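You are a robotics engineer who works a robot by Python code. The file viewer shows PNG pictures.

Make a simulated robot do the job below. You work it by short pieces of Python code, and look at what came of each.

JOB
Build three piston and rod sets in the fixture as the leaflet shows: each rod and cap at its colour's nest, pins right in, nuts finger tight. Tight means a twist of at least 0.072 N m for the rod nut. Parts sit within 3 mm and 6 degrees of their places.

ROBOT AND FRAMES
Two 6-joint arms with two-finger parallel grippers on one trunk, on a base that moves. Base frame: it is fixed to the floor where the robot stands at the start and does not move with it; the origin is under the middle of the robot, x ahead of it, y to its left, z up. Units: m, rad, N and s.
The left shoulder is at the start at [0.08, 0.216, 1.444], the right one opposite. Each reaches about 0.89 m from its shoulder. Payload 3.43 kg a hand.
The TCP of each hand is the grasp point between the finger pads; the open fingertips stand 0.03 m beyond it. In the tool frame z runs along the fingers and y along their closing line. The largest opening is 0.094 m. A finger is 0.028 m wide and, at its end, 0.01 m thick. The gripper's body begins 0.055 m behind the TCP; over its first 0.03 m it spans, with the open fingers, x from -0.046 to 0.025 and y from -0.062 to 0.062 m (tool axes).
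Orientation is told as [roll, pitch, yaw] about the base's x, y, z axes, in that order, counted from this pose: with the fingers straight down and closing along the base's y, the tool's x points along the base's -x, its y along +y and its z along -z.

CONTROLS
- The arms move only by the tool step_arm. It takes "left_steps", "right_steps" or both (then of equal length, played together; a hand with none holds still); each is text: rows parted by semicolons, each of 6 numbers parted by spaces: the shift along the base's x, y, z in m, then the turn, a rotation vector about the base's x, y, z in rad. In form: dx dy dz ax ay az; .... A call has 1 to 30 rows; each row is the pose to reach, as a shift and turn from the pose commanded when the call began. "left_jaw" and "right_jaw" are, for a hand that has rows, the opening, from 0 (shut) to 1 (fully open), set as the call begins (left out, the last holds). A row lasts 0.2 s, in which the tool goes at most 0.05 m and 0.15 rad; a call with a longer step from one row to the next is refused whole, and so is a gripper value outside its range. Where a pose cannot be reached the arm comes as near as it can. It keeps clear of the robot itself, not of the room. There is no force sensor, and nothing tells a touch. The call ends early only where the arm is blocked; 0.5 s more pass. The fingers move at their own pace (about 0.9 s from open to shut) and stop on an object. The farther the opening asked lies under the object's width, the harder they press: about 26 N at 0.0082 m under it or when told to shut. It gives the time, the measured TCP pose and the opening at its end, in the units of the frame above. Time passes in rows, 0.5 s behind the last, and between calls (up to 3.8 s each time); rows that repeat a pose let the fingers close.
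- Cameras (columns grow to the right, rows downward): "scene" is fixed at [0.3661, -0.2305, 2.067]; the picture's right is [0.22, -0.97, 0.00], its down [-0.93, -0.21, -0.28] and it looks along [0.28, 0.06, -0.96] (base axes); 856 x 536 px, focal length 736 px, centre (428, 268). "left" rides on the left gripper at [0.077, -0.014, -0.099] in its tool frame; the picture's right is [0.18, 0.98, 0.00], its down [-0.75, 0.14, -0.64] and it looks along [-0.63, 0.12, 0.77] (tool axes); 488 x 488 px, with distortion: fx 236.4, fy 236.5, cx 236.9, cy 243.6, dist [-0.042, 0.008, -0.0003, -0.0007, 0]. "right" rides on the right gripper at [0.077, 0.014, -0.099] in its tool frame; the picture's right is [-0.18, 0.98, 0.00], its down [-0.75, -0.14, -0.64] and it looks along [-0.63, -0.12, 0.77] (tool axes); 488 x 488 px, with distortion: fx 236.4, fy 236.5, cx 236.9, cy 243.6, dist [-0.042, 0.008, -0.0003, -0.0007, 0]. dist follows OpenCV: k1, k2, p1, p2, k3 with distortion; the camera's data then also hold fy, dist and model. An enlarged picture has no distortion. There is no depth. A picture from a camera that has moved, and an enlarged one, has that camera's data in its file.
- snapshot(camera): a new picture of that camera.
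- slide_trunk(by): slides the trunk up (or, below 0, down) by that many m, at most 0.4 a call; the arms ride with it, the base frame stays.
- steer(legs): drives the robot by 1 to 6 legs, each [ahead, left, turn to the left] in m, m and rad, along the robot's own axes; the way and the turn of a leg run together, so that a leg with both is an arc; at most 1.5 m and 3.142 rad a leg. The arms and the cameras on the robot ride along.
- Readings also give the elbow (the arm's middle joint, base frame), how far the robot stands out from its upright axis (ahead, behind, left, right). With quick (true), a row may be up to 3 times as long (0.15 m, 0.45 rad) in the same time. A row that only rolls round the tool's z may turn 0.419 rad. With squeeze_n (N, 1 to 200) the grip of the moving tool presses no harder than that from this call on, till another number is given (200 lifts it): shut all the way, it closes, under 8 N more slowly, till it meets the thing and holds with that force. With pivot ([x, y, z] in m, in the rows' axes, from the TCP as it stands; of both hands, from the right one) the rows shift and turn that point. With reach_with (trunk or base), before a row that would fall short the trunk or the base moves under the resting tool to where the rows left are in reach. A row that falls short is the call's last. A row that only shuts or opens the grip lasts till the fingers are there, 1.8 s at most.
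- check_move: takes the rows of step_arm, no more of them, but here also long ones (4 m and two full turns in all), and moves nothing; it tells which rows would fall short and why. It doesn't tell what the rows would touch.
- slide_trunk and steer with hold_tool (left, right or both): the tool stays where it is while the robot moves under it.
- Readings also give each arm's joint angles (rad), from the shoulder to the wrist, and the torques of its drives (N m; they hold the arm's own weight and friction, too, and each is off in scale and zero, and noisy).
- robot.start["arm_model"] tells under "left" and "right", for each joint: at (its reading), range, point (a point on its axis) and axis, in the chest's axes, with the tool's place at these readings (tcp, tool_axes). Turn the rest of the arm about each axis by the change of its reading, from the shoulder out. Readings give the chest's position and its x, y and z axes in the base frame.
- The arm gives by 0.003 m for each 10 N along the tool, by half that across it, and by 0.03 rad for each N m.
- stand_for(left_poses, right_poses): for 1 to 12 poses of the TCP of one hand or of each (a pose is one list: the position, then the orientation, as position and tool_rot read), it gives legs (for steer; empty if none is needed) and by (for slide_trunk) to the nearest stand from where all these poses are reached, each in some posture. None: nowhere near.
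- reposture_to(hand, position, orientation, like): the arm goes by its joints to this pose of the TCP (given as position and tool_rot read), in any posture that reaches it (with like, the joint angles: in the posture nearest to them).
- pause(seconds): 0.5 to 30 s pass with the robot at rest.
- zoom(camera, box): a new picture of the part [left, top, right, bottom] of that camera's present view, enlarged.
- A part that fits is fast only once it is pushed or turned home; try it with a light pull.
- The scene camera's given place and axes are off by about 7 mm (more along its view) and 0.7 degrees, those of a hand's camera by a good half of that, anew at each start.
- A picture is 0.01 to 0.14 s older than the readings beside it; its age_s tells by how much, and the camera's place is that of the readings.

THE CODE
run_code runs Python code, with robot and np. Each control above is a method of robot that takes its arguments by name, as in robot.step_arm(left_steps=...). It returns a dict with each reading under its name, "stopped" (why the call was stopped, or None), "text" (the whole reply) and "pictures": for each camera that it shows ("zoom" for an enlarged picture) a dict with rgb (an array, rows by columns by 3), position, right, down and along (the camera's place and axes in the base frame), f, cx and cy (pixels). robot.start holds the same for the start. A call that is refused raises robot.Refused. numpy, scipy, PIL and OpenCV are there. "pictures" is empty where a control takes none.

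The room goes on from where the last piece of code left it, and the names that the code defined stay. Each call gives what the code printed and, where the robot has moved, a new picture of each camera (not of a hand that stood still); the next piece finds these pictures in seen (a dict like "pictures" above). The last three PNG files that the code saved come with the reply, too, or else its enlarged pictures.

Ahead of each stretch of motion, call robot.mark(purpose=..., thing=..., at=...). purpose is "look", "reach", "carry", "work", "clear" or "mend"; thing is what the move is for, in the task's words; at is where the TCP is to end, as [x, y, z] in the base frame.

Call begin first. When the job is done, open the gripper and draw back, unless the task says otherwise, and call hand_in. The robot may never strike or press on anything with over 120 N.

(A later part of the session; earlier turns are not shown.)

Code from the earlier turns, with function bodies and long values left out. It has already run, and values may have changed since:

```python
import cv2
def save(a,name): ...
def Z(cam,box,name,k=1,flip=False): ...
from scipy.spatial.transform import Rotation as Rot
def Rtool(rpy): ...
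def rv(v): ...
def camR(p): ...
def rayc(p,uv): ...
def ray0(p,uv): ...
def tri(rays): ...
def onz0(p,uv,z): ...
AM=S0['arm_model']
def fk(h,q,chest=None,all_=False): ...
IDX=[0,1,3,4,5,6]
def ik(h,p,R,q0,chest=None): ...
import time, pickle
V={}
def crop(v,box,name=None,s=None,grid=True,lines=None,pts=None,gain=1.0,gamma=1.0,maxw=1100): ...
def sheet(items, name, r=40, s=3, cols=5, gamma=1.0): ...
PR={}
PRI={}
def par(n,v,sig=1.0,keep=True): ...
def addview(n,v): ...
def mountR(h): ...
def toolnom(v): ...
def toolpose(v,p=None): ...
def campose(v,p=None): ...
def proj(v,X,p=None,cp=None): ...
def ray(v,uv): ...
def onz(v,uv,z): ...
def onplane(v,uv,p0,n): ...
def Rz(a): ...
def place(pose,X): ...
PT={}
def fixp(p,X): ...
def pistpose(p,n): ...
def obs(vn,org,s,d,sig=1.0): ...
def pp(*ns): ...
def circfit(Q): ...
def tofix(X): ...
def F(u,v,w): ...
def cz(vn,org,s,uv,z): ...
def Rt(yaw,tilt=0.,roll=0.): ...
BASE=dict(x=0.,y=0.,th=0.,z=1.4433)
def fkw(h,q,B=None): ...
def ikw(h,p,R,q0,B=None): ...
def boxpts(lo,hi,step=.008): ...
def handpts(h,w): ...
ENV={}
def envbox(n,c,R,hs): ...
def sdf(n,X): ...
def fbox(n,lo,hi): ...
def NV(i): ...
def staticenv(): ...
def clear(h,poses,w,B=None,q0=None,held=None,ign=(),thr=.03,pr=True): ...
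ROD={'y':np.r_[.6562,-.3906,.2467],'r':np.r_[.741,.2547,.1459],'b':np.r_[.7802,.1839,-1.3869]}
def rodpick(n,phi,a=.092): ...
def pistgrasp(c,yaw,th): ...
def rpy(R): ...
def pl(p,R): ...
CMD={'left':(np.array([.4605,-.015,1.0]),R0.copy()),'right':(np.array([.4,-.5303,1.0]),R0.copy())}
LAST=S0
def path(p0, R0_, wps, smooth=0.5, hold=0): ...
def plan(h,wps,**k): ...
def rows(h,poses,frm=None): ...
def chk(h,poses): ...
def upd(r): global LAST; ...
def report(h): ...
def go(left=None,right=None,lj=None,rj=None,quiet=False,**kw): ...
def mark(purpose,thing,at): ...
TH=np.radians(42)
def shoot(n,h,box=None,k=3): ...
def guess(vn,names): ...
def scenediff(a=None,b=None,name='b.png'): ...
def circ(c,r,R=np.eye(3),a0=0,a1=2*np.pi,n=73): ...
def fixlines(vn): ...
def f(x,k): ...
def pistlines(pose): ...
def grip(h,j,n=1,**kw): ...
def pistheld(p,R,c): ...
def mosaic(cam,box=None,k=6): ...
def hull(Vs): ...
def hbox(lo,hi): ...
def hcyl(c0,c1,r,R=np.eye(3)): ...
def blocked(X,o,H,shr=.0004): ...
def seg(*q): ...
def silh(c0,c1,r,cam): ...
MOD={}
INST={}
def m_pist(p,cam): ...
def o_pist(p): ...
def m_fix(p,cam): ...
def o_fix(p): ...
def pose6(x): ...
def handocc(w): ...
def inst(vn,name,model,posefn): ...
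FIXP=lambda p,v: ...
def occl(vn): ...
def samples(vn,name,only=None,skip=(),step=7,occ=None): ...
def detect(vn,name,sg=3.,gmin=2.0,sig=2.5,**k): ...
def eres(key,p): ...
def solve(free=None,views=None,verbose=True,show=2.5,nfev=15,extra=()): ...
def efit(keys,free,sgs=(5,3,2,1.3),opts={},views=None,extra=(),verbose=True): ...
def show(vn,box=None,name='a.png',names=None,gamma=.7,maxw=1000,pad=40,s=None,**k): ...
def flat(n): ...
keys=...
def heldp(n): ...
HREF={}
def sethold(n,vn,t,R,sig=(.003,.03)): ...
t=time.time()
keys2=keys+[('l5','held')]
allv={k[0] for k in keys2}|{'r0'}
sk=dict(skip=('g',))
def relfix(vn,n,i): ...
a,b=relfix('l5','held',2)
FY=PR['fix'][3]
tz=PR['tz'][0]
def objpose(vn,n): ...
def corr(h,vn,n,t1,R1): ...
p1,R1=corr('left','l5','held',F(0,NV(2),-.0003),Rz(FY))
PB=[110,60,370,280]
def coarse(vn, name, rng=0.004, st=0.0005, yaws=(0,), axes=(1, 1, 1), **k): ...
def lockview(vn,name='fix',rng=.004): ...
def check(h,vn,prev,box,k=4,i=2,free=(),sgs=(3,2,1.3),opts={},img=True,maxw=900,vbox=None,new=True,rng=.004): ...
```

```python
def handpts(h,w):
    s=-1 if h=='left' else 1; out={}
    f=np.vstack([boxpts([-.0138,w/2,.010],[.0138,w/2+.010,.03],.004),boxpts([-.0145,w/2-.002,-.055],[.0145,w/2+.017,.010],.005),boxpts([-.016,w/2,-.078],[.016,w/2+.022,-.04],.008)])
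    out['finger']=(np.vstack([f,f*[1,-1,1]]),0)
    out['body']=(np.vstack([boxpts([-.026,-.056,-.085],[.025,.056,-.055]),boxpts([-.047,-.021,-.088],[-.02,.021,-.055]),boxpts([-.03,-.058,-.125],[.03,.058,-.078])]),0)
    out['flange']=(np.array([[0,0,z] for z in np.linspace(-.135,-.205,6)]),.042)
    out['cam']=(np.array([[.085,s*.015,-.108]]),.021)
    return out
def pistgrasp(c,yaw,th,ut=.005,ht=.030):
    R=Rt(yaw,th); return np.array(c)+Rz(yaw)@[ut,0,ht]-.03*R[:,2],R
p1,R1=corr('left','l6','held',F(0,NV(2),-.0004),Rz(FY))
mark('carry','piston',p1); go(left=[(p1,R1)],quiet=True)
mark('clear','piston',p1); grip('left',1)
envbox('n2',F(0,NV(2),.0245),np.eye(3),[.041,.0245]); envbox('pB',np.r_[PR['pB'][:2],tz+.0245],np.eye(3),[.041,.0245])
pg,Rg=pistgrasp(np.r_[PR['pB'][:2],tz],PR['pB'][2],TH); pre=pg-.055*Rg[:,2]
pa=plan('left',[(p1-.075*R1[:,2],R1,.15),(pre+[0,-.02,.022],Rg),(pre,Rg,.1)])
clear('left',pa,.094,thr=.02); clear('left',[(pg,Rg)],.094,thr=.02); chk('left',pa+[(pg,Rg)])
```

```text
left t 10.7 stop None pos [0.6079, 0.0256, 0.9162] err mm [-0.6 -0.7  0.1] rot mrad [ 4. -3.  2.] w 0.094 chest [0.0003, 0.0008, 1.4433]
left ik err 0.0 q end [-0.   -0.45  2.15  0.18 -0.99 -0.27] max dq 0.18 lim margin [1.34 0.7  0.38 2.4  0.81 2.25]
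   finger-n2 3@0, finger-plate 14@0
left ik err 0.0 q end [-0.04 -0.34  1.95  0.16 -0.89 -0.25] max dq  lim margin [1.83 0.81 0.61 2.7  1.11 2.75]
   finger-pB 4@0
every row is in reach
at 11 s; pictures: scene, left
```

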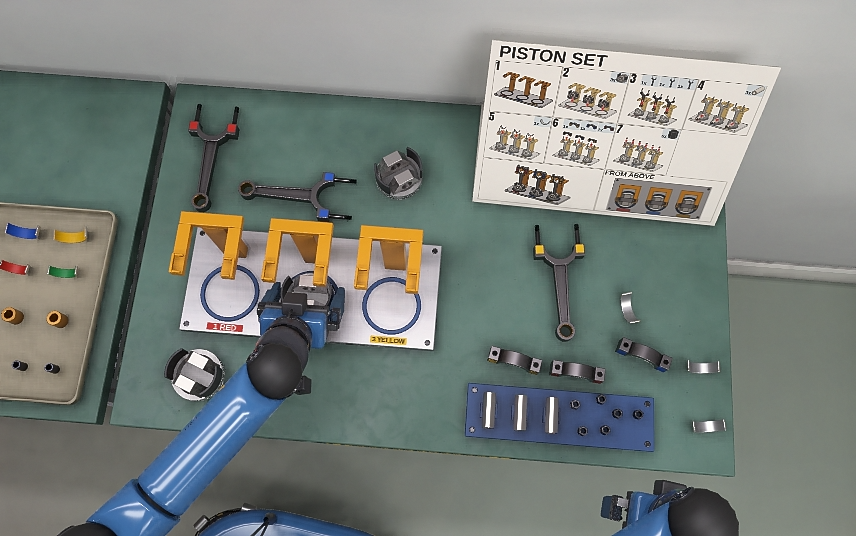

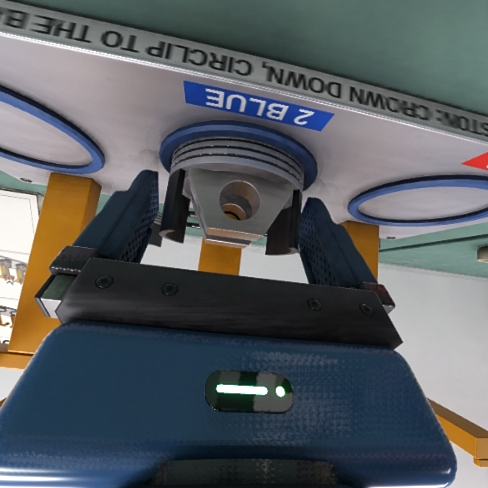

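```python
def nestp(n,i): return lambda p,v:(fixp(p,np.array([0,(2-i)*p['pitch'][0],0])+p[n][:3]),Rz(p['fix'][3])@rv(p[n][3:]))
for i in(1,2,3): par(f'P{i}',[0]*6,[.002]*3+[.01,.01,.05])
FIXI={'fix':('fix',FIXP)}
check('left','l7',dict(FIXI,P2=('pist',nestp('P2',2))),PB,free=['P2'],img=False); print(PR['P2']*1000)
mark('reach','piston',pg); go(left=pa)
shoot('l8','left',[120,60,380,270],4); INST['l8']=dict(FIXI,pB=('pist',flat('pB')),P2=('pist',nestp('P2',2)))
print(coarse('l8','pB',.004)); show('l8',None,'a.png',maxw=800)
```

```text
l7 camera-derived tcp err [-1.5 -1.6  1. ] [ 4.3 -2.6  0.5]
('l7', 'fix') 545 med 0.34; ('l7', 'P2') 1260 med 0.25; 
true tcp err [-1.5 -1.3  0.9] [ 3.9 -1.9  0.2]
[-0.8572  0.1351  0.0921  1.5248 -0.4306 -1.9771]
left t 13.5 stop None pos [0.4095, 0.1828, 0.9533] err mm [ 0.3 -0.6 -0.8] rot mrad [-0.  2.  3.] w 0.094 chest [0.0004, 0.0009, 1.4432]
l8 camera-derived tcp err [ 0.4 -0.6  1.1] [-0.1  1.4  2.6]
(np.float64(2.048189982856304), array([-0.0005,  0.001 ,  0.001 ]), 0)
a.png origin 582 357 scale 0.8545
at 14 s; pictures: scene, left, a.png
```

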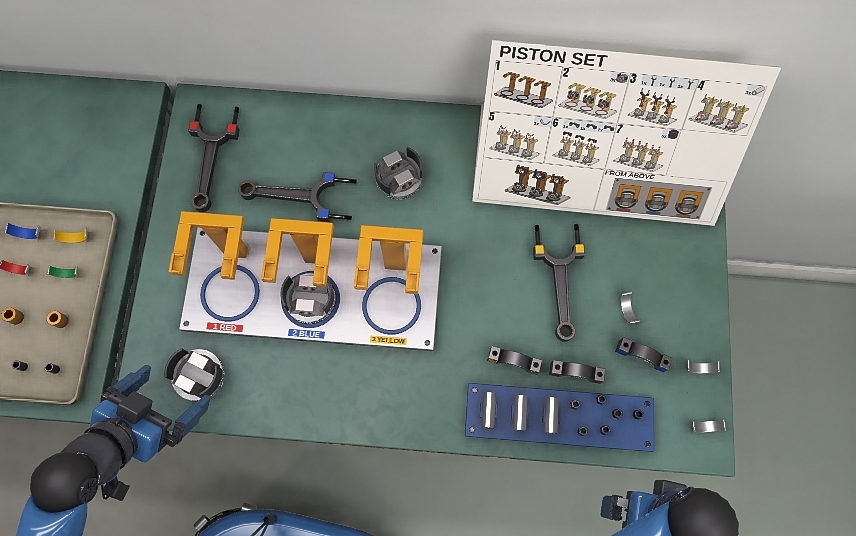

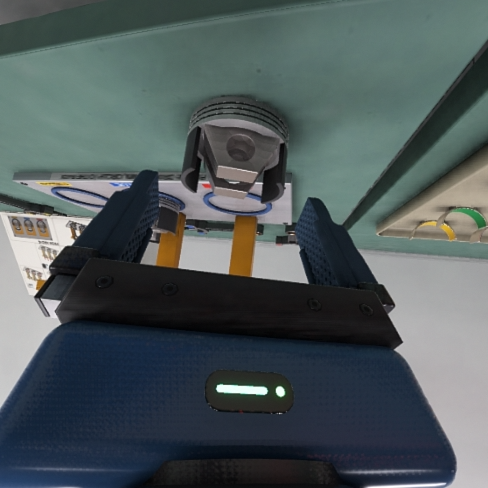

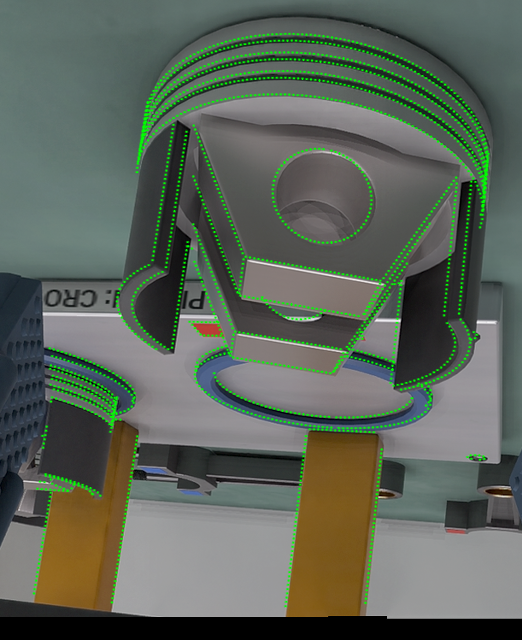

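```python
pg=pg+[0,.001,0]
mark('reach','piston',pg); go(left=plan('left',[(pg,Rg,.1)],smooth=.4),quiet=True); grip('left',0)
Z('left',[195,150,285,240],'a.png',1.2);
```

```text
left t 16.6 stop None pos [0.4469, 0.1757, 0.9132] err mm [ 1.9 -0.3 -0. ] rot mrad [-0.  2.  5.] w 0.0796 chest [0.0003, 0.0009, 1.4432]
at 17 s; pictures: scene, left, a.png
```

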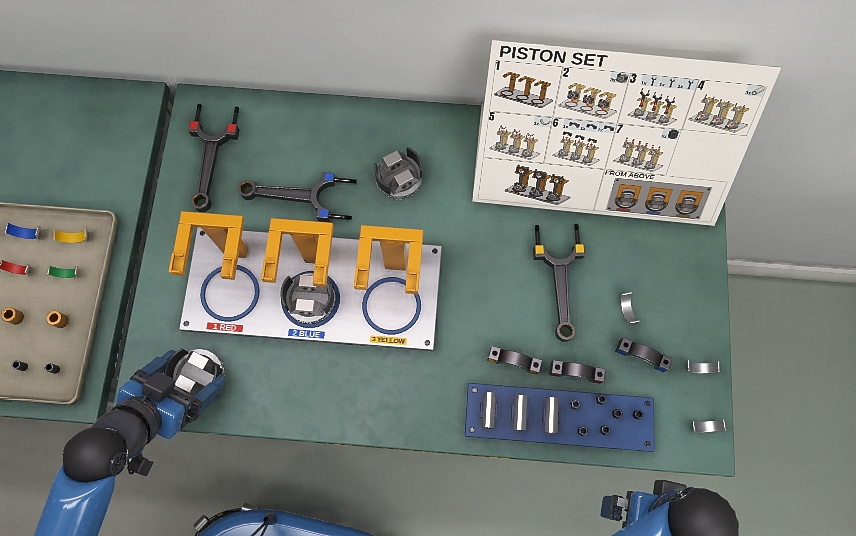

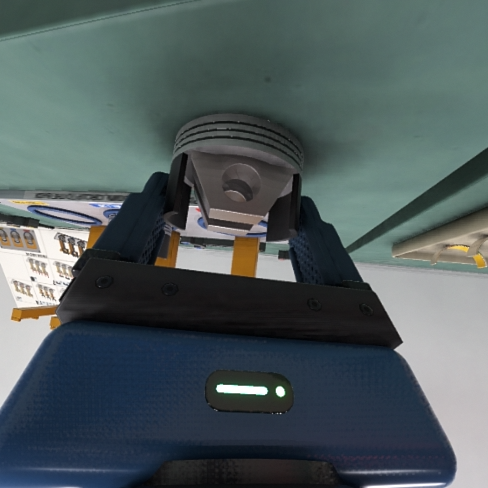

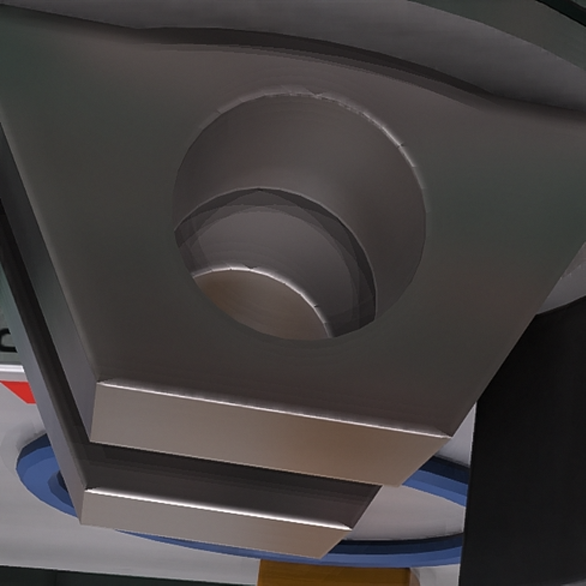

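```python
del ENV['pB']; held=pistheld(pg,Rg,np.r_[PR['pB'][:2],tz])
ph,Rh=pistgrasp(F(0,NV(1)+.001,.008),FY,TH)
pa=plan('left',[(pg+[.005,0,.030],Rg,.1),(ph+[0,0,.005]-.012*Rz(FY)[:,0],Rh,.15),(ph,Rh,.05)])
clear('left',pa,.08,held=held,thr=.025)
mark('carry','piston',ph); go(left=pa)
def heldinit(vn,n,t,R,model,sig=(.003,.03),yaws=(0,),rng=.004):
    sethold(n,vn,t,R,sig); inst(vn,'held',model,heldp(n)); b=coarse(vn,'held',rng,yaws=yaws); sethold(n,vn,t+b[1],Rz(b[2])@R,sig); return b
def hover(h,vn,n,model,t,R,i,box,others={},k=4,yaws=(0,),opts={},vbox=None,maxw=700,rng=.004,sgs=(3,2,1.3),img=True,hrng=.004):
    shoot(vn,h,box,k); INST[vn]=dict(FIXI,**others); sethold(n,vn,t,R); inst(vn,'held',model,heldp(n))
    lockview(vn,rng=rng); print(heldinit(vn,n,t,R,model,yaws=yaws,rng=hrng))
    check(h,vn,None,None,i=i,free=[n],new=False,opts=opts,vbox=vbox,maxw=maxw,rng=rng,sgs=sgs,img=img)
hover('left','l9','hB','pist',F(0,NV(1),.007),Rz(FY),1,PB,{'P2':('pist',nestp('P2',2))},yaws=(-.02,0,.02),vbox=[500,200,1450,1050])
```

```text
left ik err 0.0 q end [-0.2   0.06  1.64 -0.27 -1.01  0.41] max dq 0.15 lim margin [1.66 0.81 0.57 2.59 0.98 2.6 ]
   held-table 4@0, held-plate 8@9, body-armL1 14@9, body-armR1 15@9, held-post1 22@9, finger-table 25@0
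left t 19.6 stop None pos [0.5867, 0.1584, 0.9356] err mm [ 0.4 -0.5  0.9] rot mrad [-1.  1. -2.] w 0.0796 chest [0.0008, 0.0003, 1.4434]
l9 camera-derived tcp err [ 0.4 -1.5  1.9] [-1.3  1.8 -1.4]
(np.float64(2.0564615415806684), array([-0.001 , -0.001 ,  0.0015]), 0)
('l9', 'fix') 465 med 0.3; ('l9', 'held') 1225 med 0.22; 
true tcp err [ 0.1 -1.9  0.9] [-2.1  2.1 -2.9]
held vs nest [-1.45 -0.94  8.82] [ 0.05 -0.02 -0.31]
a.png origin 500 200 scale 0.6588
at 20 s; pictures: scene, left, a.png
```

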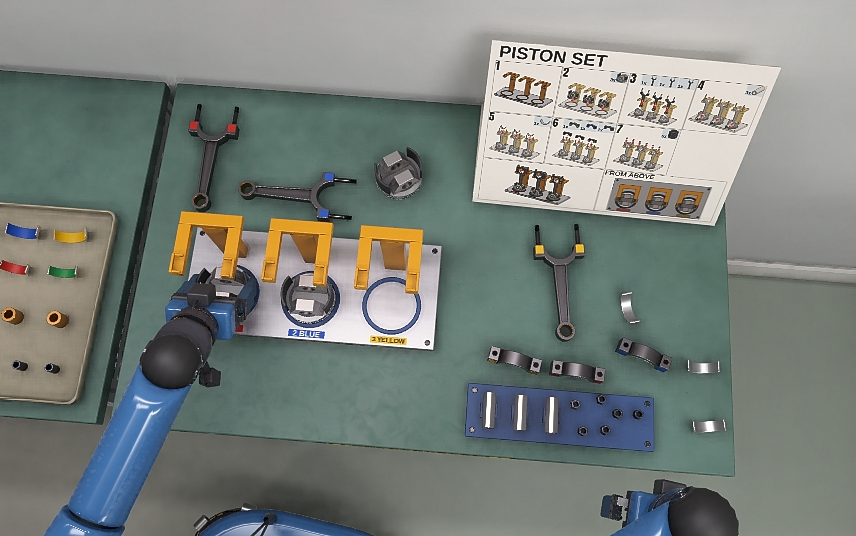

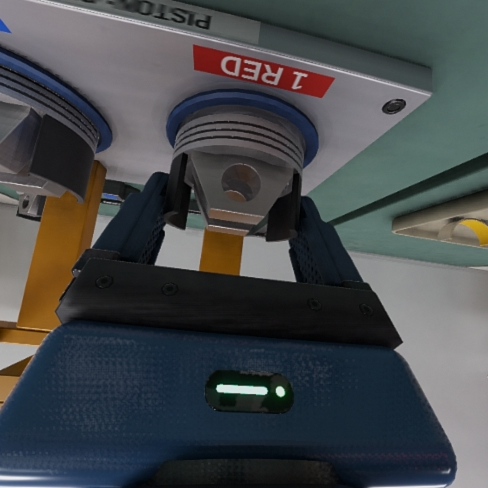

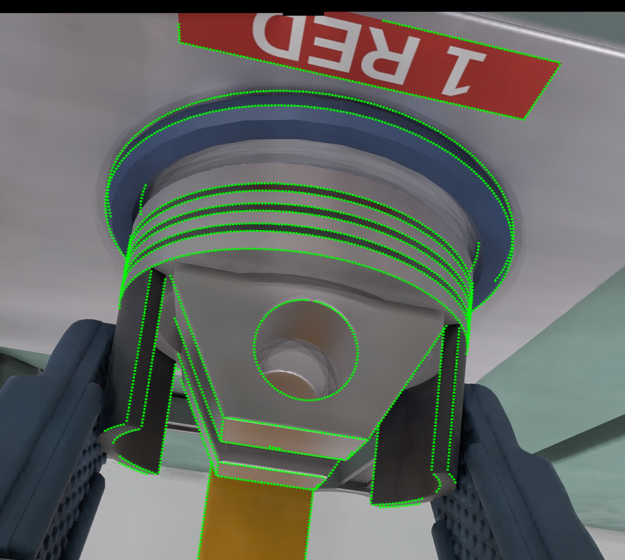

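```python
p1,R1=corr('left','l9','held',F(0,NV(1),-.0006),Rz(FY))
mark('carry','piston',p1)
go(left=plan('left',[(p1+[0,0,.006],R1,.015),(p1,R1,.02)],smooth=.3))
par('hB2',PR['hB'],[.003]*3+[.03]*3); HREF['hB2']=HREF['hB']
check('left','l10',dict(FIXI,held=('pist',heldp('hB2'))),[130,60,350,250],i=1,free=['hB2'],img=False)
a,b=relfix('l10','held',1)
if a[2]<.0012 and np.linalg.norm(a[:2])<.0013: mark('clear','piston',p1); grip('left',1)
```

```text
left t 20.8 stop None pos [0.5878, 0.1612, 0.9261] err mm [0.2 1.2 0.8] rot mrad [-2.  0.  3.] w 0.0796 chest [0.0008, 0.0003, 1.4434]
l10 camera-derived tcp err [ 0.3 -1.2  2.3] [0.9 0.4 1. ]
('l10', 'fix') 476 med 0.28; ('l10', 'held') 1238 med 0.27; 
true tcp err [ 0.2 -1.7  1.7] [-0.7  1.2  0.9]
held vs nest [0.15 0.37 0.17] [ 0.08 -0.1   0.23]
left t 21.5 stop None pos [0.5882, 0.161, 0.926] err mm [0.6 1.  0.7] rot mrad [-2.  0.  3.] w 0.094 chest [0.0004, 0.0002, 1.4434]
at 22 s; pictures: scene, left, 209_zoom.png, 210_zoom.png, 211_zoom.png
```

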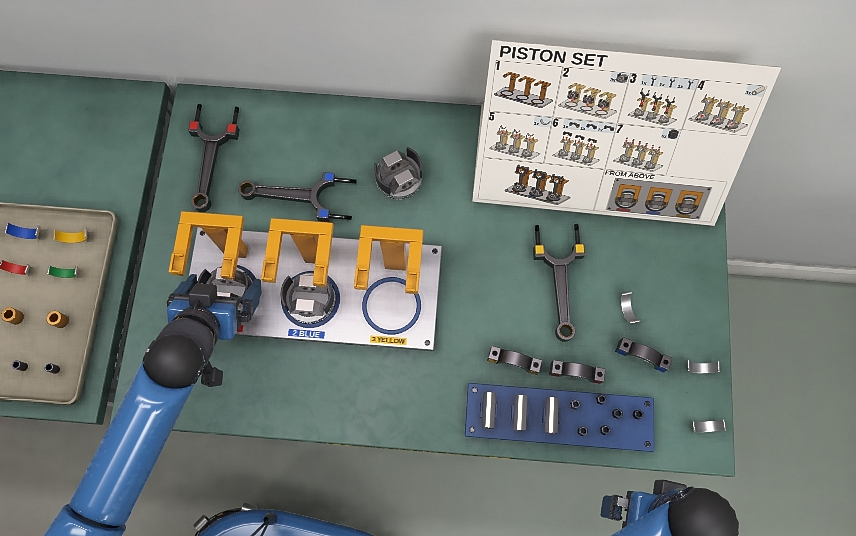

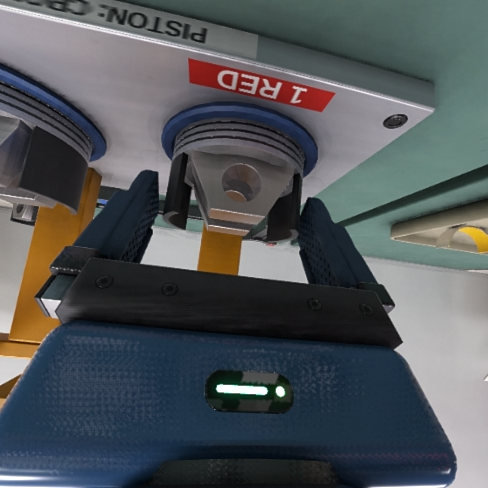

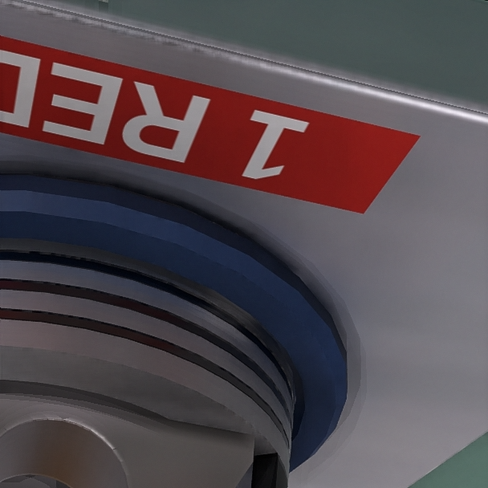

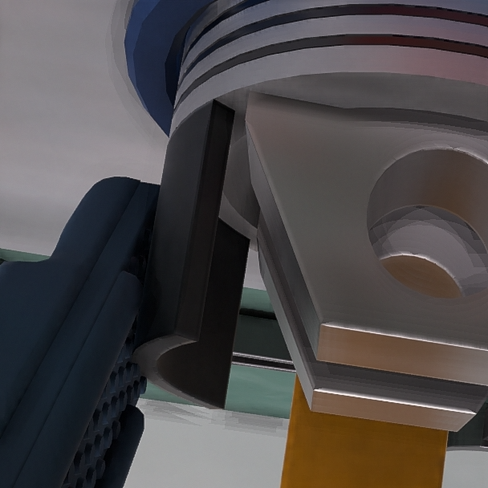

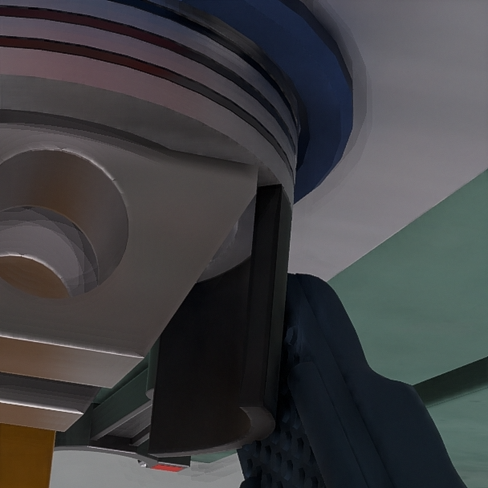

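```python
def tiny(): save(np.zeros((8,8,3),np.uint8),'t.png')
check('left','l11',dict(FIXI,P1=('pist',nestp('P1',1))),[130,60,350,250],free=['P1'],img=False); print(PR['P1']*1000); tiny()
envbox('n1',F(0,NV(1),.0245),np.eye(3),[.041,.0245]); envbox('pC',np.r_[PR['pC'][:2],tz+.0245],np.eye(3),[.041,.0245])
zr=tz+.020
for n,org,s,sm,a,b in [('r',(1080,580),1,(118.5,622),(60,146),(341,164)),('b',(1080,580),1,(399,548),(926,459),(894,676)),('y',(3150,1300),1.2,(297,821),(70,205),(426,197))]:
    q=[cz('s0',org,s,u,zr) for u in (sm,a,b)]; ROD[n]=np.r_[q[0][:2],np.arctan2(*((q[1]+q[2])/2-q[0])[1::-1])]
print(ROD)
def rodflat(x,y,az,z): a=np.array([np.cos(az),np.sin(az),0]); n=np.array([0,0,1.]); return np.array([x,y,z]),np.array([-n,np.cross(a,-n),a]).T
def rodgrip(phi,a=.092):   # tool pose in the rod's frame (x: into the table, z: to the big end)
    t,R=rodflat(0,0,0,.010); Q=Rt(0,-phi); d=(.010-.003-.014*abs(np.sin(phi)))/np.cos(phi); p=np.array([a,0,.010])+Q[:,2]*(d-.03)
    return (p-t)@R,R.T@Q
def at(t,R,g): return t+R@g[0],R@g[1]
def rodpick(n,phi,up=0): p,R=at(*rodflat(*ROD[n],tz+.010),rodgrip(phi)); return p+[0,0,up],R
def rodplace(i,phi,up=0,back=0): return at(F(-back,NV(i),.0305+up),Rz(FY),rodgrip(phi))
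def baseclear(B):
    o=np.array([[.243,0],[.243,.12],[.238,.2],[.16,.297],[.1,.314],[-.25,.314]]); o=np.vstack([np.linspace(a,b,10) for a,b in zip(o[:-1],o[1:])]); o=np.vstack([o,o*[1,-1]])
    X=tofix(np.c_[o,0*o[:,0]]@Rz(B['th']).T+[B['x'],B['y'],0]); d=9
    for c in[(-.168,.258),(-.168,-.656)]: d=min(d,(np.abs(X[:,:2]-c)-.023).max(1).min())
    for c in [.258,-.656]: d=min(d,(np.abs(X[:,:2]-[.1,c])-[.28,.02]).max(1).min())
    return d
def evalst(B,items,pr=False):
    out=[]
    for h,(p,R),w,q0 in items:
        q,e=ikw(h,p,R,q0,B); pts=fkw(h,q,B)[2]; rg=np.array(AM[h]['range']); m=np.minimum(q-rg[:,0],rg[:,1]-q)[IDX]
        d=min(min(sdf(n,np.linspace(pts[4],pts[5],20)).min()-.036,sdf(n,np.linspace(pts[3],pts[4],6)).min()-.045) for n in ENV)
        out.append((e,m.min(),q[3],abs(q[5]),d))
        if pr: print(h,p.round(3),q[IDX].round(2),'e',round(e,4),'clr',round(d,3),'elbow',pts[3].round(2))
    return np.array(out)
qL=np.array([0,.5,0,1.2,0,-1.4,0]); qR=qL.copy()
def items(phr,phb,phy,dC):
    return [('left',rodpick('r',phr),.04,qL),('left',rodpick('b',phb),.04,qL),('right',rodpick('y',phy),.04,qR),('right',pistgrasp(np.r_[PR['pC'][:2],tz],PR['pC'][2]+dC,TH),.09,qR),
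      ('left',rodplace(1,phr),.02,qL),('left',rodplace(1,phr,.04,.06),.02,qL),('left',rodplace(2,phb),.02,qL),('right',rodplace(3,phy),.02,qR),('right',rodplace(3,phy,.04,.06),.02,qR),('right',pistgrasp(F(0,NV(3),0),FY+dC,TH),.08,qR)]
for B in [dict(x=.17,y=-.07,th=-.1,z=1.40),dict(x=.19,y=-.08,th=-.15,z=1.42),dict(x=.2,y=-.08,th=-.1,z=1.4433),dict(x=.21,y=-.08,th=-.2,z=1.4433)]:
    print(B,'base clr',round(baseclear(B),3)); evalst(B,items(.15,.3,.3,.3),True)
```

```text
l11 camera-derived tcp err [ 0.7 -1.4  2.2] [0.8 0.3 0.8]
('l11', 'fix') 470 med 0.28; ('l11', 'P1') 1261 med 0.27; 
true tcp err [ 0.5 -1.9  1.5] [-0.8  1.2  0.6]
[ 0.178   0.2437  0.1461  1.3013 -1.532   4.1137]
{'y': array([ 0.6595, -0.3932,  0.2452]), 'r': array([0.7456, 0.257 , 0.1461]), 'b': array([ 0.7851,  0.1856, -1.3877])}
{'x': 0.17, 'y': -0.07, 'th': -0.1, 'z': 1.4} base clr 0.036
left [0.84  0.271 0.896] [ 0.33  1.01  0.22 -0.01 -1.38 -0.08] e 0.0011 clr 0.073 elbow [0.59 0.21 1.24]
left [0.803 0.087 0.897] [-0.1   0.6   0.99 -0.28 -1.7  -1.21] e 0.0 clr 0.006 elbow [0.5  0.09 1.12]
right [ 0.757 -0.369  0.897] [ 0.    0.77  0.68 -0.1  -1.73 -0.35] e 0.0 clr 0.133 elbow [ 0.51 -0.32  1.17]
right [ 0.861 -0.077  0.913] [-0.27  0.7   0.72  0.65 -1.01 -1.11] e 0.0 clr 0.04 elbow [ 0.49 -0.25  1.15]
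left [0.577 0.157 1.001] [ 0.02 -0.7   2.17 -1.34 -0.23  1.37] e 0.0 clr 0.134 elbow [0.07 0.15 1.1 ]
left [0.517 0.148 1.041] [-0.26 -0.9   2.35 -1.48 -0.5   1.55] e 0.0 clr 0.183 elbow [0.03 0.23 1.15]
left [0.595 0.023 1.005] [-0.73 -0.46  2.17 -1.13 -1.05  1.22] e 0.0 clr 0.162 elbow [0.18 0.23 1.06]
right [ 0.614 -0.11   1.005] [-0.78 -0.3   2.06 -0.84 -0.72  0.87] e 0.0 clr 0.163 elbow [ 0.17 -0.34  1.04]
right [ 0.554 -0.118  1.045] [-0.94 -0.43  2.27 -0.9  -0.89  0.92] e 0.0 clr 0.213 elbow [ 0.15 -0.38  1.06]
right [ 0.625 -0.112  0.927] [-0.52 -0.15  1.97  0.02 -1.09 -0.03] e 0.0 clr 0.102 elbow [ 0.21 -0.3   1.04]
{'x': 0.19, 'y': -0.08, 'th': -0.15, 'z': 1.42} base clr 0.031
left [0.84  0.271 0.896] [ 0.41  0.79  0.59 -0.02 -1.54 -0.12] e 0.0 clr 0.056 elbow [0.58 0.2  1.19]
left [0.803 0.087 0.897] [-0.03  0.49  1.12 -0.28 -1.71 -1.23] e 0.0 clr 0.003 elbow [0.5  0.08 1.12]
right [ 0.757 -0.369  0.897] [-0.07  0.74  0.67 -0.1  -1.7  -0.33] e 0.0 clr 0.133 elbow [ 0.51 -0.33  1.18]
right [ 0.861 -0.077  0.913] [-0.35  0.7   0.66  0.67 -0.94 -1.13] e 0.0 clr 0.043 elbow [ 0.49 -0.25  1.17]
left [0.577 0.157 1.001] [ 0.24 -0.77  2.13  0.66  0.08 -0.65] e 0.0 clr 0.134 elbow [0.08 0.1  1.14]
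left [0.517 0.148 1.041] [ 0.04 -0.98  2.29  1.17  0.27 -1.12] e 0.0 clr 0.183 elbow [0.02 0.15 1.19]
left [0.595 0.023 1.005] [-0.75 -0.55  2.15 -1.21 -1.08  1.36] e 0.0 clr 0.168 elbow [0.2  0.25 1.09]
right [ 0.614 -0.11   1.005] [-0.89 -0.3   1.99 -0.95 -0.73  1.  ] e 0.0 clr 0.166 elbow [ 0.18 -0.35  1.06]
right [ 0.554 -0.118  1.045] [-1.06 -0.43  2.21 -0.99 -0.92  1.03] e 0.0 clr 0.214 elbow [ 0.17 -0.4   1.08]
right [ 0.625 -0.112  0.927] [-0.62 -0.16  1.92 -0.02 -1.02  0.03] e 0.0 clr 0.102 elbow [ 0.22 -0.32  1.06]
{'x': 0.2, 'y': -0.08, 'th': -0.1, 'z': 1.4433} base clr 0.026
left [0.84  0.271 0.896] [ 0.36  0.88  0.35 -0.02 -1.38 -0.1 ] e 0.0 clr 0.071 elbow [0.59 0.2  1.24]
left [0.803 0.087 0.897] [-0.09  0.5   1.02 -0.28 -1.64 -1.2 ] e 0.0 clr 0.021 elbow [0.5  0.09 1.14]
right [ 0.757 -0.369  0.897] [-0.01  0.66  0.74 -0.1  -1.69 -0.34] e 0.0 clr 0.133 elbow [ 0.51 -0.33  1.18]
right [ 0.861 -0.077  0.913] [-0.3   0.63  0.72  0.67 -0.93 -1.14] e 0.0 clr 0.043 elbow [ 0.5  -0.25  1.17]
left [0.577 0.157 1.001] [ 0.12 -0.75  2.05  0.77  0.17 -0.75] e 0.0 clr 0.134 elbow [0.08 0.12 1.15]
left [0.517 0.148 1.041] [-0.32 -0.95  2.21  1.36  0.56 -1.23] e 0.0 clr 0.183 elbow [0.05 0.24 1.2 ]
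left [0.595 0.023 1.005] [-0.82 -0.53  2.07 -1.25 -1.08  1.44] e 0.0 clr 0.168 elbow [0.21 0.25 1.11]
right [ 0.614 -0.11   1.005] [-0.9  -0.34  1.95 -1.06 -0.73  1.15] e 0.0 clr 0.168 elbow [ 0.2  -0.36  1.09]
right [ 0.554 -0.118  1.045] [-1.09 -0.47  2.16 -1.1  -0.94  1.18] e 0.0 clr 0.215 elbow [ 0.19 -0.41  1.1 ]
right [ 0.625 -0.112  0.927] [-0.6  -0.22  1.9  -0.04 -0.95  0.07] e 0.0 clr 0.102 elbow [ 0.22 -0.32  1.08]
{'x': 0.21, 'y': -0.08, 'th': -0.2, 'z': 1.4433} base clr 0.025
left [0.84  0.271 0.896] [ 0.49  0.67  0.75 -0.02 -1.57 -0.14] e 0.0 clr 0.049 elbow [0.57 0.19 1.18]
left [0.803 0.087 0.897] [ 0.02  0.39  1.2  -0.28 -1.7  -1.23] e 0.0 clr 0.006 elbow [0.5  0.08 1.12]
right [ 0.757 -0.369  0.897] [-0.12  0.74  0.61 -0.1  -1.63 -0.32] e 0.0 clr 0.133 elbow [ 0.51 -0.33  1.2 ]
right [ 0.861 -0.077  0.913] [-0.4   0.71  0.57  0.71 -0.87 -1.19] e 0.0 clr 0.046 elbow [ 0.5  -0.25  1.19]
left [0.577 0.157 1.001] [ 0.47 -0.82  2.06 -0.62  0.22  0.58] e 0.0 clr 0.134 elbow [0.1  0.05 1.17]
left [0.517 0.148 1.041] [-0.08 -1.04  2.21  1.09  0.47 -0.98] e 0.0 clr 0.183 elbow [0.05 0.2  1.23]
left [0.595 0.023 1.005] [-0.84 -0.6   2.11 -1.27 -1.18  1.52] e 0.0 clr 0.168 elbow [0.24 0.27 1.12]
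right [ 0.614 -0.11   1.005] [-0.97 -0.31  1.93 -1.04 -0.71  1.12] e 0.0 clr 0.168 elbow [ 0.19 -0.36  1.09]
right [ 0.554 -0.118  1.045] [-1.15 -0.44  2.14 -1.07 -0.91  1.14] e 0.0 clr 0.215 elbow [ 0.18 -0.41  1.1 ]
right [ 0.625 -0.112  0.927] [-0.69 -0.18  1.87 -0.04 -0.95  0.06] e 0.0 clr 0.102 elbow [ 0.22 -0.32  1.08]
at 22 s; pictures: t.png
```

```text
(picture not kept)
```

```python
B0=dict(x=0.,y=0.,th=0.,z=1.4433); B1=dict(x=.2,y=-.09,th=-.1,z=1.4433)
def TB(B): return np.array([B['x'],B['y'],B['z']]),Rz(B['th'])
def ride(pose,Ba,Bb):
    (ta,Ra),(tb,Rb)=TB(Ba),TB(Bb); D=Rb@Ra.T; return tb+D@(pose[0]-ta),D@pose[1]
def leg(Ba,Bb):
    d=(np.array([Bb['x']-Ba['x'],Bb['y']-Ba['y'],0])@Rz(Ba['th']))[:2]; t=Bb['th']-Ba['th']
    M=np.eye(2) if abs(t)<1e-6 else np.array([[np.sin(t),np.cos(t)-1],[1-np.cos(t),np.sin(t)]])/t
    return [float(x) for x in np.r_[np.linalg.solve(M,d),t]]
def along(Ba,lg,s):
    t=lg[2]*s; M=np.eye(2) if abs(t)<1e-6 else np.array([[np.sin(t),np.cos(t)-1],[1-np.cos(t),np.sin(t)]])/t
    d=Rz(Ba['th'])[:2,:2]@M@np.array(lg[:2])*s; return dict(x=Ba['x']+d[0],y=Ba['y']+d[1],th=Ba['th']+t,z=Ba['z'])
lg=leg(B0,B1); print(lg,[round(baseclear(along(B0,lg,s)),3) for s in np.linspace(0,1,6)])
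def rodbox(n): 
    t,R=rodflat(*ROD[n],tz+.010); envbox('rod'+n,t+R@[0,0,.055],R,[.01,.015,.07]); envbox('rodB'+n,t+R@[0,0,.15],R,[.01,.042,.038])
for n in 'ybr': rodbox(n)
envbox('parts',F(-.13,-.47,0),Rz(FY),[.10,.22,.018])
dC=.3
Lp=(np.array([.68,.14,1.13]),Rt(-.3,.5)); Rp=(np.array([.70,-.31,1.02]),Rt(.6,.6))
L0=ride(Lp,B1,B0); R0p=ride(Rp,B1,B0); print(L0[0],R0p[0])
p1,R1=CMD['left']
paL=plan('left',[(p1-.07*R1[:,2],R1,.15),(np.array([.49,.20,1.05]),R1),L0]); paR=plan('right',[R0p+(.12,.45)])
clear('left',paL,.094); clear('right',paR,.094); chk('left',paL); chk('right',paR); print(len(paL),len(paR))
for s in(.3,.6,1.):
    B=along(B0,lg,s); clear('left',[ride(L0,B0,B)],.094,B,thr=.06); clear('right',[ride(R0p,B0,B)],.094,B,thr=.06)
pg,Rg=pistgrasp(np.r_[PR['pC'][:2],tz],PR['pC'][2]+dC,TH); pre=pg-.055*Rg[:,2]
pa=path(*Rp,[(pre+[0,-.02,.015],Rg),(pre,Rg,.1),(pg,Rg,.1)]); clear('right',pa,.094,B1,thr=.04);
```

```text
[0.2043333055489401, -0.07992498749702318, -0.1] [np.float64(0.163), np.float64(0.122), np.float64(0.081), np.float64(0.06), np.float64(0.044), np.float64(0.033)]
[0.4546 0.2768 1.13  ] [ 0.5195 -0.169   1.02  ]
left ik err 0.0 q end [ 0.28  0.07  2.4   0.25 -2.01 -0.32] max dq 0.19 lim margin [1.59 1.02 0.17 2.59 0.   2.58]
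   finger-n1 3@0, body-armL1 18@0, body-armR1 20@0, finger-plate 24@0
right ik err 0.0 q end [ 0.08  0.04  1.99  0.41 -1.57 -0.68] max dq 0.05 lim margin [1.1  1.18 0.55 2.45 0.01 2.23]
   
every row is in reach
every row is in reach
11 19
left ik err 0.0 q end [ 0.28  0.07  2.4   0.25 -2.01 -0.32] max dq  lim margin [1.59 1.22 0.17 2.62 0.   2.68]
   
right ik err 0.0 q end [ 0.08  0.04  1.99  0.41 -1.57 -0.68] max dq  lim margin [1.79 1.19 0.58 2.45 0.43 2.32]
   
left ik err 0.0 q end [ 0.28  0.07  2.4   0.25 -2.01 -0.32] max dq  lim margin [1.59 1.22 0.17 2.62 0.   2.68]
   
right ik err 0.0 q end [ 0.08  0.04  1.99  0.41 -1.57 -0.68] max dq  lim margin [1.79 1.19 0.58 2.45 0.43 2.32]
   finger-armR3 42@0
left ik err 0.0 q end [ 0.28  0.07  2.4   0.25 -2.01 -0.32] max dq  lim margin [1.59 1.22 0.17 2.62 0.   2.68]
   
right ik err 0.0 q end [ 0.08  0.04  1.99  0.41 -1.57 -0.68] max dq  lim margin [1.79 1.19 0.58 2.45 0.43 2.32]
   
right ik err 0.0 q end [-0.32  0.64  0.7   0.67 -0.91 -1.13] max dq 0.15 lim margin [1.55 1.2  0.6  2.19 0.45 1.87]
   finger-pC 4@12, finger-bar3 16@5, finger-table 21@12, finger-armR3 24@5, finger-leaflet 26@6, body-bar3 26@9, finger-rodBb 31@12, finger-post3 34@8, body-leaflet 35@12, body-armR3 36@9
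at 22 s; pictures: scene
```

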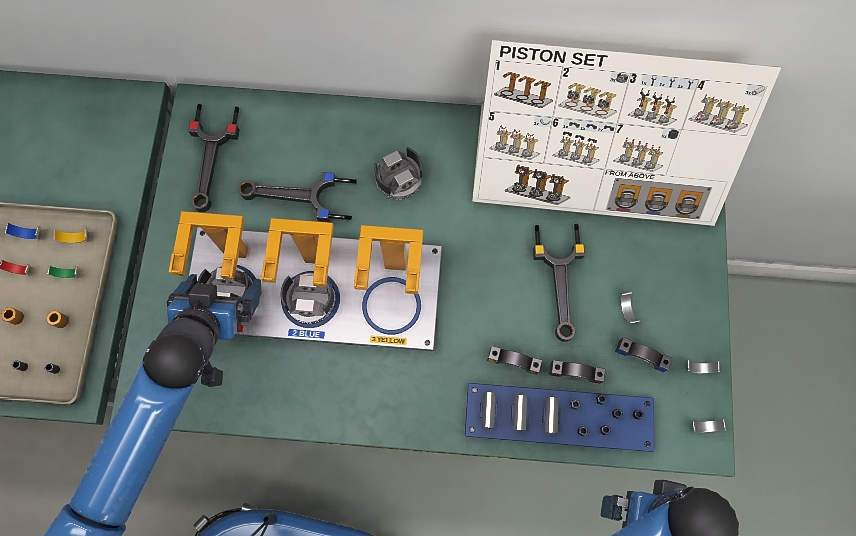

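```python
Lp=(np.array([.69,.15,1.12]),Rt(-.2,.65)); L0=ride(Lp,B1,B0)
paL=plan('left',[(p1-.07*R1[:,2],R1,.15),L0]); clear('left',paL,.094)
for s in(.5,.75,1.):
    B=along(B0,lg,s); clear('left',[ride(L0,B0,B)],.094,B,thr=.06); clear('right',[ride(CMD['right'],B0,B)],.094,B,thr=.06)
mark('clear','piston',L0[0]); go(left=paL)
def drive(Bt):
    e={h:(np.array(LAST[h+'_position']),Rtool(LAST[h+'_tool_rot'])) for h in CMD}
    r=robot.steer(legs=[leg(BASE,Bt)]); upd(r); x,y,th=r['robot x, y, heading']; Bn=dict(x=x,y=y,th=th,z=BASE['z']); print(r['stopped'],Bn,r['chest position'],r['time_s'])
    for h in CMD: CMD[h]=ride(CMD[h],BASE,Bn)
    BASE.update(Bn)
    for h in CMD: report(h)
    return r
mark('reach','piston',ride(CMD['right'],B0,B1)[0]); r=drive(B1); print(r['text'])
```

```text
left ik err 0.0 q end [ 0.31 -0.03  2.4   0.25 -1.76 -0.29] max dq 0.15 lim margin [1.55 1.05 0.16 2.59 0.25 2.58]
   finger-n1 3@0, body-armL1 19@0, body-armR1 20@0, finger-plate 24@0
left ik err 0.0 q end [ 0.31 -0.03  2.4   0.25 -1.76 -0.29] max dq  lim margin [1.55 1.12 0.16 2.61 0.25 2.71]
   finger-armL1 53@0
right ik err 0.0 q end [ 0.78  0.3   1.69  0.   -1.99 -0.78] max dq  lim margin [1.09 1.46 0.88 2.86 0.02 2.23]
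   
left ik err 0.0 q end [ 0.31 -0.03  2.4   0.25 -1.76 -0.29] max dq  lim margin [1.55 1.12 0.16 2.61 0.25 2.71]
   finger-armR1 51@0, finger-armL1 54@0, finger-bar1 59@0
right ik err 0.0 q end [ 0.78  0.3   1.69  0.   -1.99 -0.78] max dq  lim margin [1.09 1.46 0.88 2.86 0.02 2.23]
   
left ik err 0.0 q end [ 0.31 -0.03  2.4   0.25 -1.76 -0.29] max dq  lim margin [1.55 1.12 0.16 2.61 0.25 2.71]
   finger-armL2 52@0, finger-armR1 56@0, finger-bar2 57@0
right ik err 0.0 q end [ 0.78  0.3   1.69  0.   -1.99 -0.78] max dq  lim margin [1.09 1.46 0.88 2.86 0.02 2.23]
   
left t 24.7 stop None pos [0.4642, 0.2878, 1.1205] err mm [0.6 0.1 0.5] rot mrad [-2. -2.  1.] w 0.094 chest [0.0003, 0.0002, 1.4434]
None {'x': 0.1964, 'y': -0.0893, 'th': -0.101, 'z': 1.4433} [0.1965, -0.0908, 1.4431] 27.2
left t 27.2 stop None pos [0.6871, 0.1498, 1.1211] err mm [ 0.5 -0.4  1.1] rot mrad [-2. -2.  4.] w 0.094 chest [0.1965, -0.0908, 1.4431]
right t 27.2 stop None pos [0.5435, -0.6581, 1.0003] err mm [ 2.6 -0.9  0.3] rot mrad [-0. -1.  2.] w 0.0944 chest [0.1965, -0.0908, 1.4431]
time_s: 27.2
left_position: [0.6871, 0.1498, 1.1211]
left_tool_rot: [-0.002, -0.652, -0.196]
left_width: 0.094
left_joint angles: [0.312, -0.028, 0.0, 2.405, 0.25, -1.761, -0.284]
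left_joint torques: [0.84, 8.46, 0.84, 6.01, 0.29, 1.05, -0.09]
left_elbow: [0.322, 0.1242, 1.0821]
right_position: [0.5435, -0.6581, 1.0003]
right_tool_rot: [0.0, -0.001, -0.099]
right_width: 0.0944
right_joint angles: [0.777, 0.305, 0.0, 1.686, 0.0, -1.991, -0.777]
right_joint torques: [0.05, 9.14, 0.3, 8.24, 0.19, 0.04, 0.01]
right_elbow: [0.349, -0.4251, 1.1091]
trunk travel left (down, up): [-0.775, 0.065]
robot x, y, heading: [0.1964, -0.0893, -0.101]
stands out: [0.497, 0.383, 0.369, 0.592]
chest position: [0.1965, -0.0908, 1.4431]
chest axes: [[0.9951, -0.0991, 0.0012], [0.0991, 0.9951, -0.0005], [-0.0011, 0.0006, 1.0]]
at 27 s; pictures: scene, right, left
```

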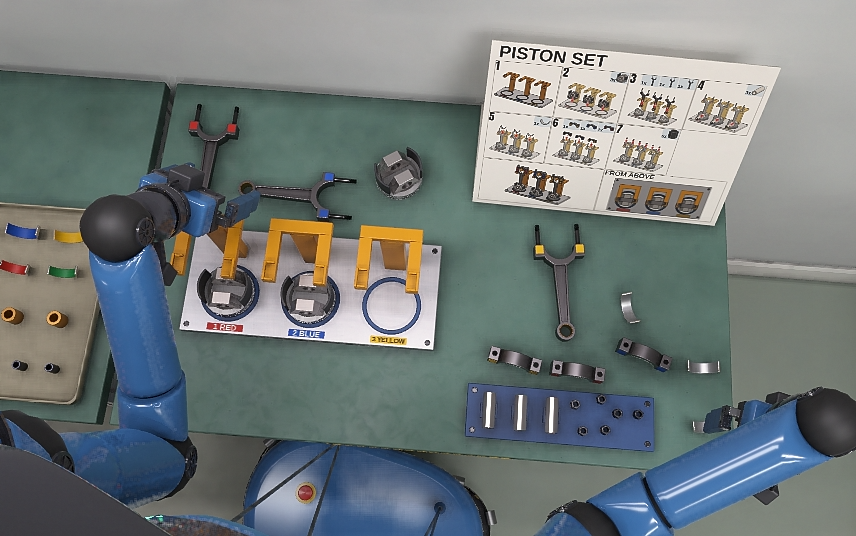

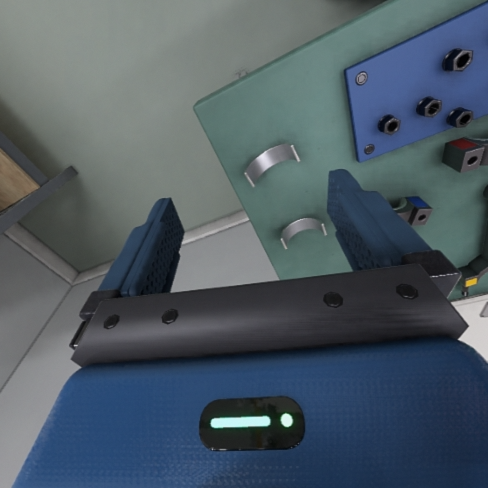

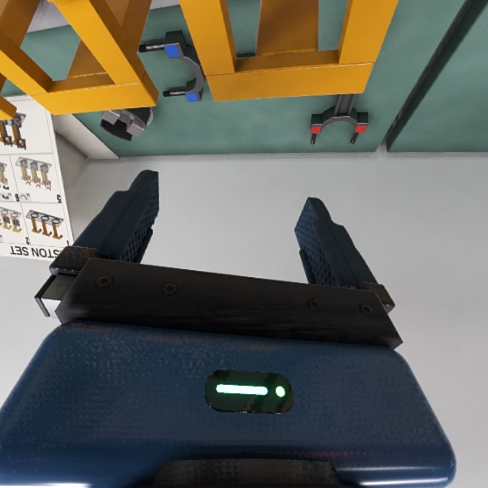

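```python
shoot('r1','right',[220,30,488,300],4); shoot('l12','left',[0,0,420,170],4)
BASE.update(x=.1965,y=-.0900,th=-.0998)
pg,Rg=pistgrasp(np.r_[PR['pC'][:2],tz],PR['pC'][2]+dC,TH); pre=pg-.055*Rg[:,2]
pa=plan('right',[(np.array([.72,-.33,1.0]),Rt(.6,.6),.22),(pre+[.003,-.035,.005],Rg),(pre,Rg,.1)]); clear('right',pa,.094,thr=.04); chk('right',pa); print(len(pa))
crop('r1',[880,120,1952,1200],'a.png',s=.9,pts=[proj('r1',PT[n](PR)) for n in['tFR','tBR','n2','n3','n4','n5']]);
```

```text
r1 camera-derived tcp err [ 2.1  0.8 -1.3] [-0.  -0.4  4. ]
l12 camera-derived tcp err [ 0.7 -2.5  2.1] [-2.1 -3.   3.3]
right ik err 0.0 q end [-0.26  0.5   1.06  0.61 -1.13 -1.02] max dq 0.15 lim margin [1.1  1.23 0.64 2.25 0.02 1.97]
   finger-leaflet 12@15, finger-pC 25@18, body-bar3 25@18, finger-bar3 29@15, finger-post3 32@18, body-armR3 35@18, finger-armR3 39@15
every row is in reach
19
a.png origin 880 120 scale 0.9
at 27 s; pictures: scene, a.png
```

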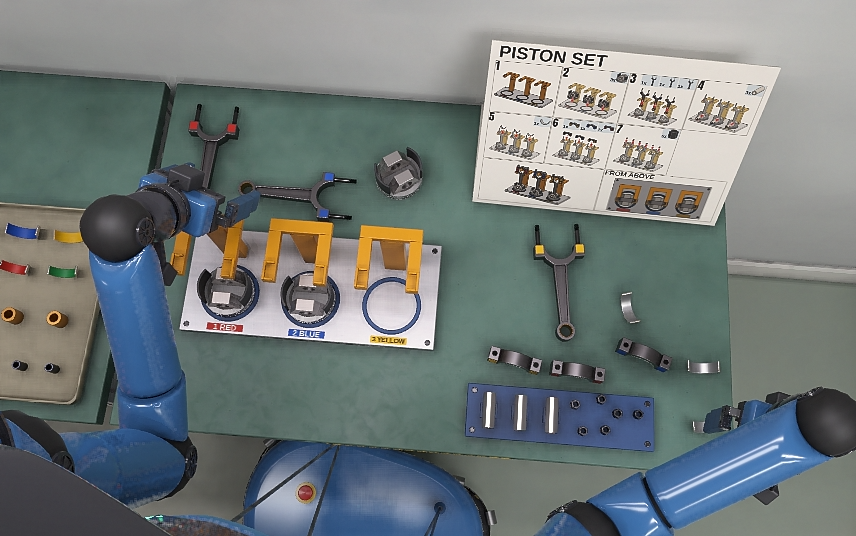

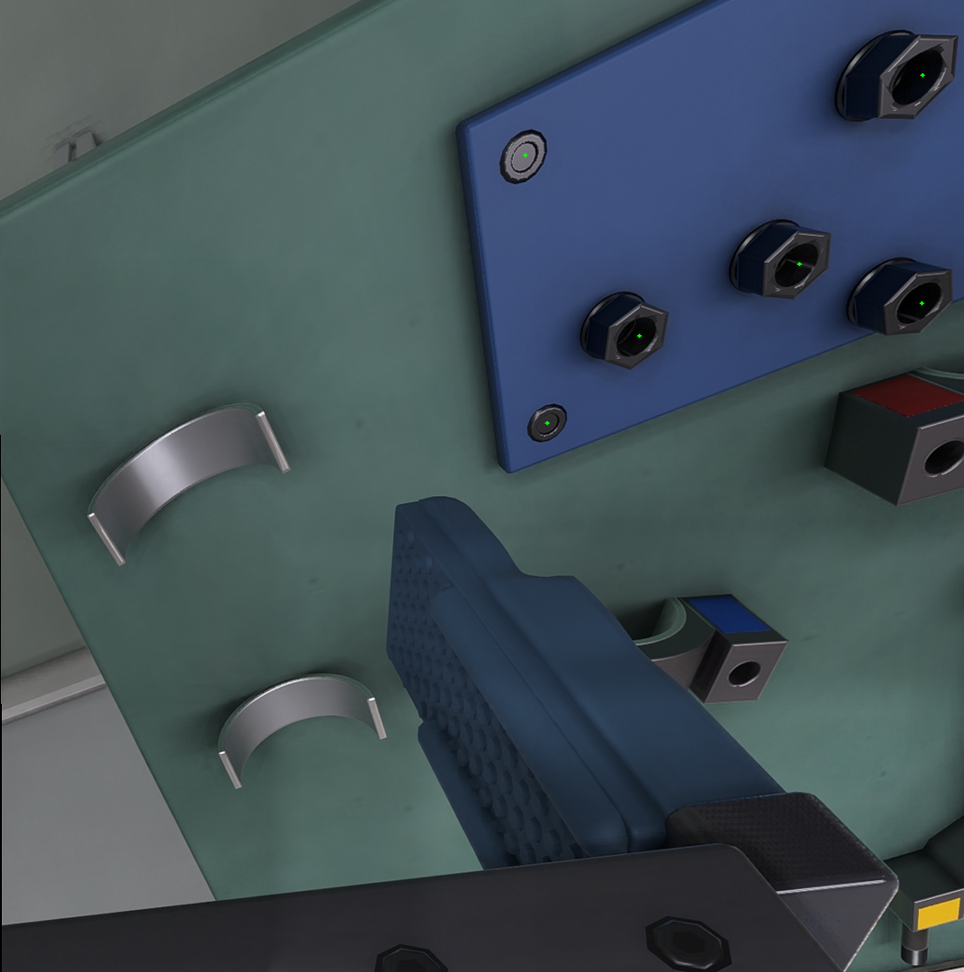

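```python
obs('r1',(880,120),.9,dict(tFR=(524,156),tBR=(547,423),n5=(636.5,337),n4=(797,265),n2=(920,304),n3=(920,76)),1.5)
def fastclear(h,poses,w,held=None,ign=(),only=None):
    HP=handpts(h,w)
    if held is not None: HP['held']=(held,0)
    X=np.vstack([x[::(3 if len(x)>50 else 1)] for x,r in HP.values()]); r=np.concatenate([np.full(len(x[::(3 if len(x)>50 else 1)]),r) for x,r in HP.values()])
    W=np.vstack([X@R.T+p for p,R in poses]); r=np.tile(r,len(poses))
    return min((sdf(n,W)-r).min() for n in (only or ENV) if n not in ign)
rng=np.random.default_rng(0); best=(-1,)
near=['leaflet','bar3','armR3','post3','plate','rody','rodBy']
for it in range(150):
    x=(best[1] if it else np.array([.72,-.31,1.0,.6,.6,.815,-.16,.965,.95,.73]))+(rng.normal(size=10)*[.01,.01,.01,.05,.03,.006,.006,.006,.04,.02] if it else 0)
    wp=[(x[:3],Rt(x[3],x[4]),.22),(x[5:8],Rt(x[8],x[9])),(pre,Rg,.1)]
    pa=plan('right',wp); c=min(fastclear('right',pa[7:-1],.094,only=near),.028)-.0002*len(pa)
    if c>best[0]: best=(c,x,pa)
print(best[:2]); pa=best[2]; clear('right',pa,.094,thr=.04); chk('right',pa); tiny()
```

```text
(np.float64(0.02350234289295245), array([ 0.6942, -0.3165,  0.9678,  0.5636,  0.708 ,  0.8413, -0.1548,  1.0064,  1.1379,  0.735 ]))
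right ik err 0.0 q end [-0.26  0.5   1.06  0.61 -1.13 -1.02] max dq 0.14 lim margin [1.1  1.11 0.62 2.23 0.02 1.93]
   finger-bar3 25@17, finger-pC 25@19, body-bar3 25@19, finger-leaflet 26@15, finger-post3 32@19, body-armR3 35@19, finger-armR3 37@17
every row is in reach
at 27 s; pictures: scene, t.png
```

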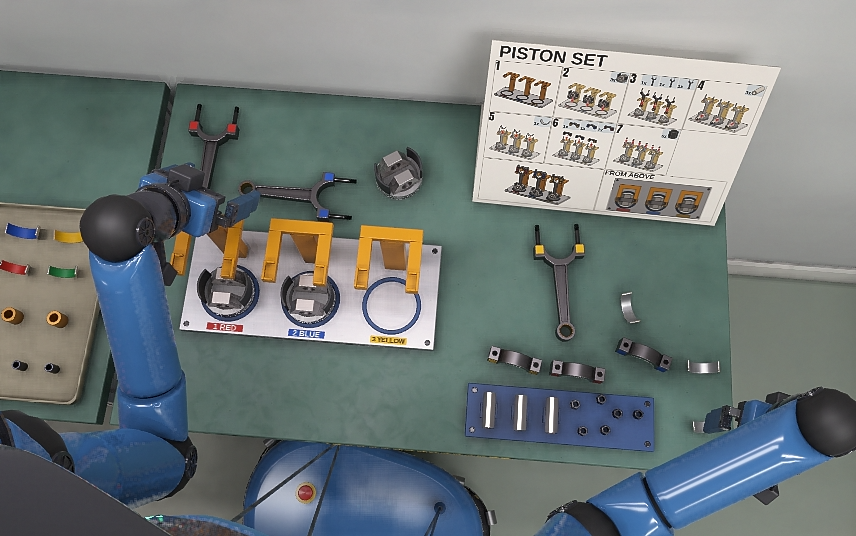

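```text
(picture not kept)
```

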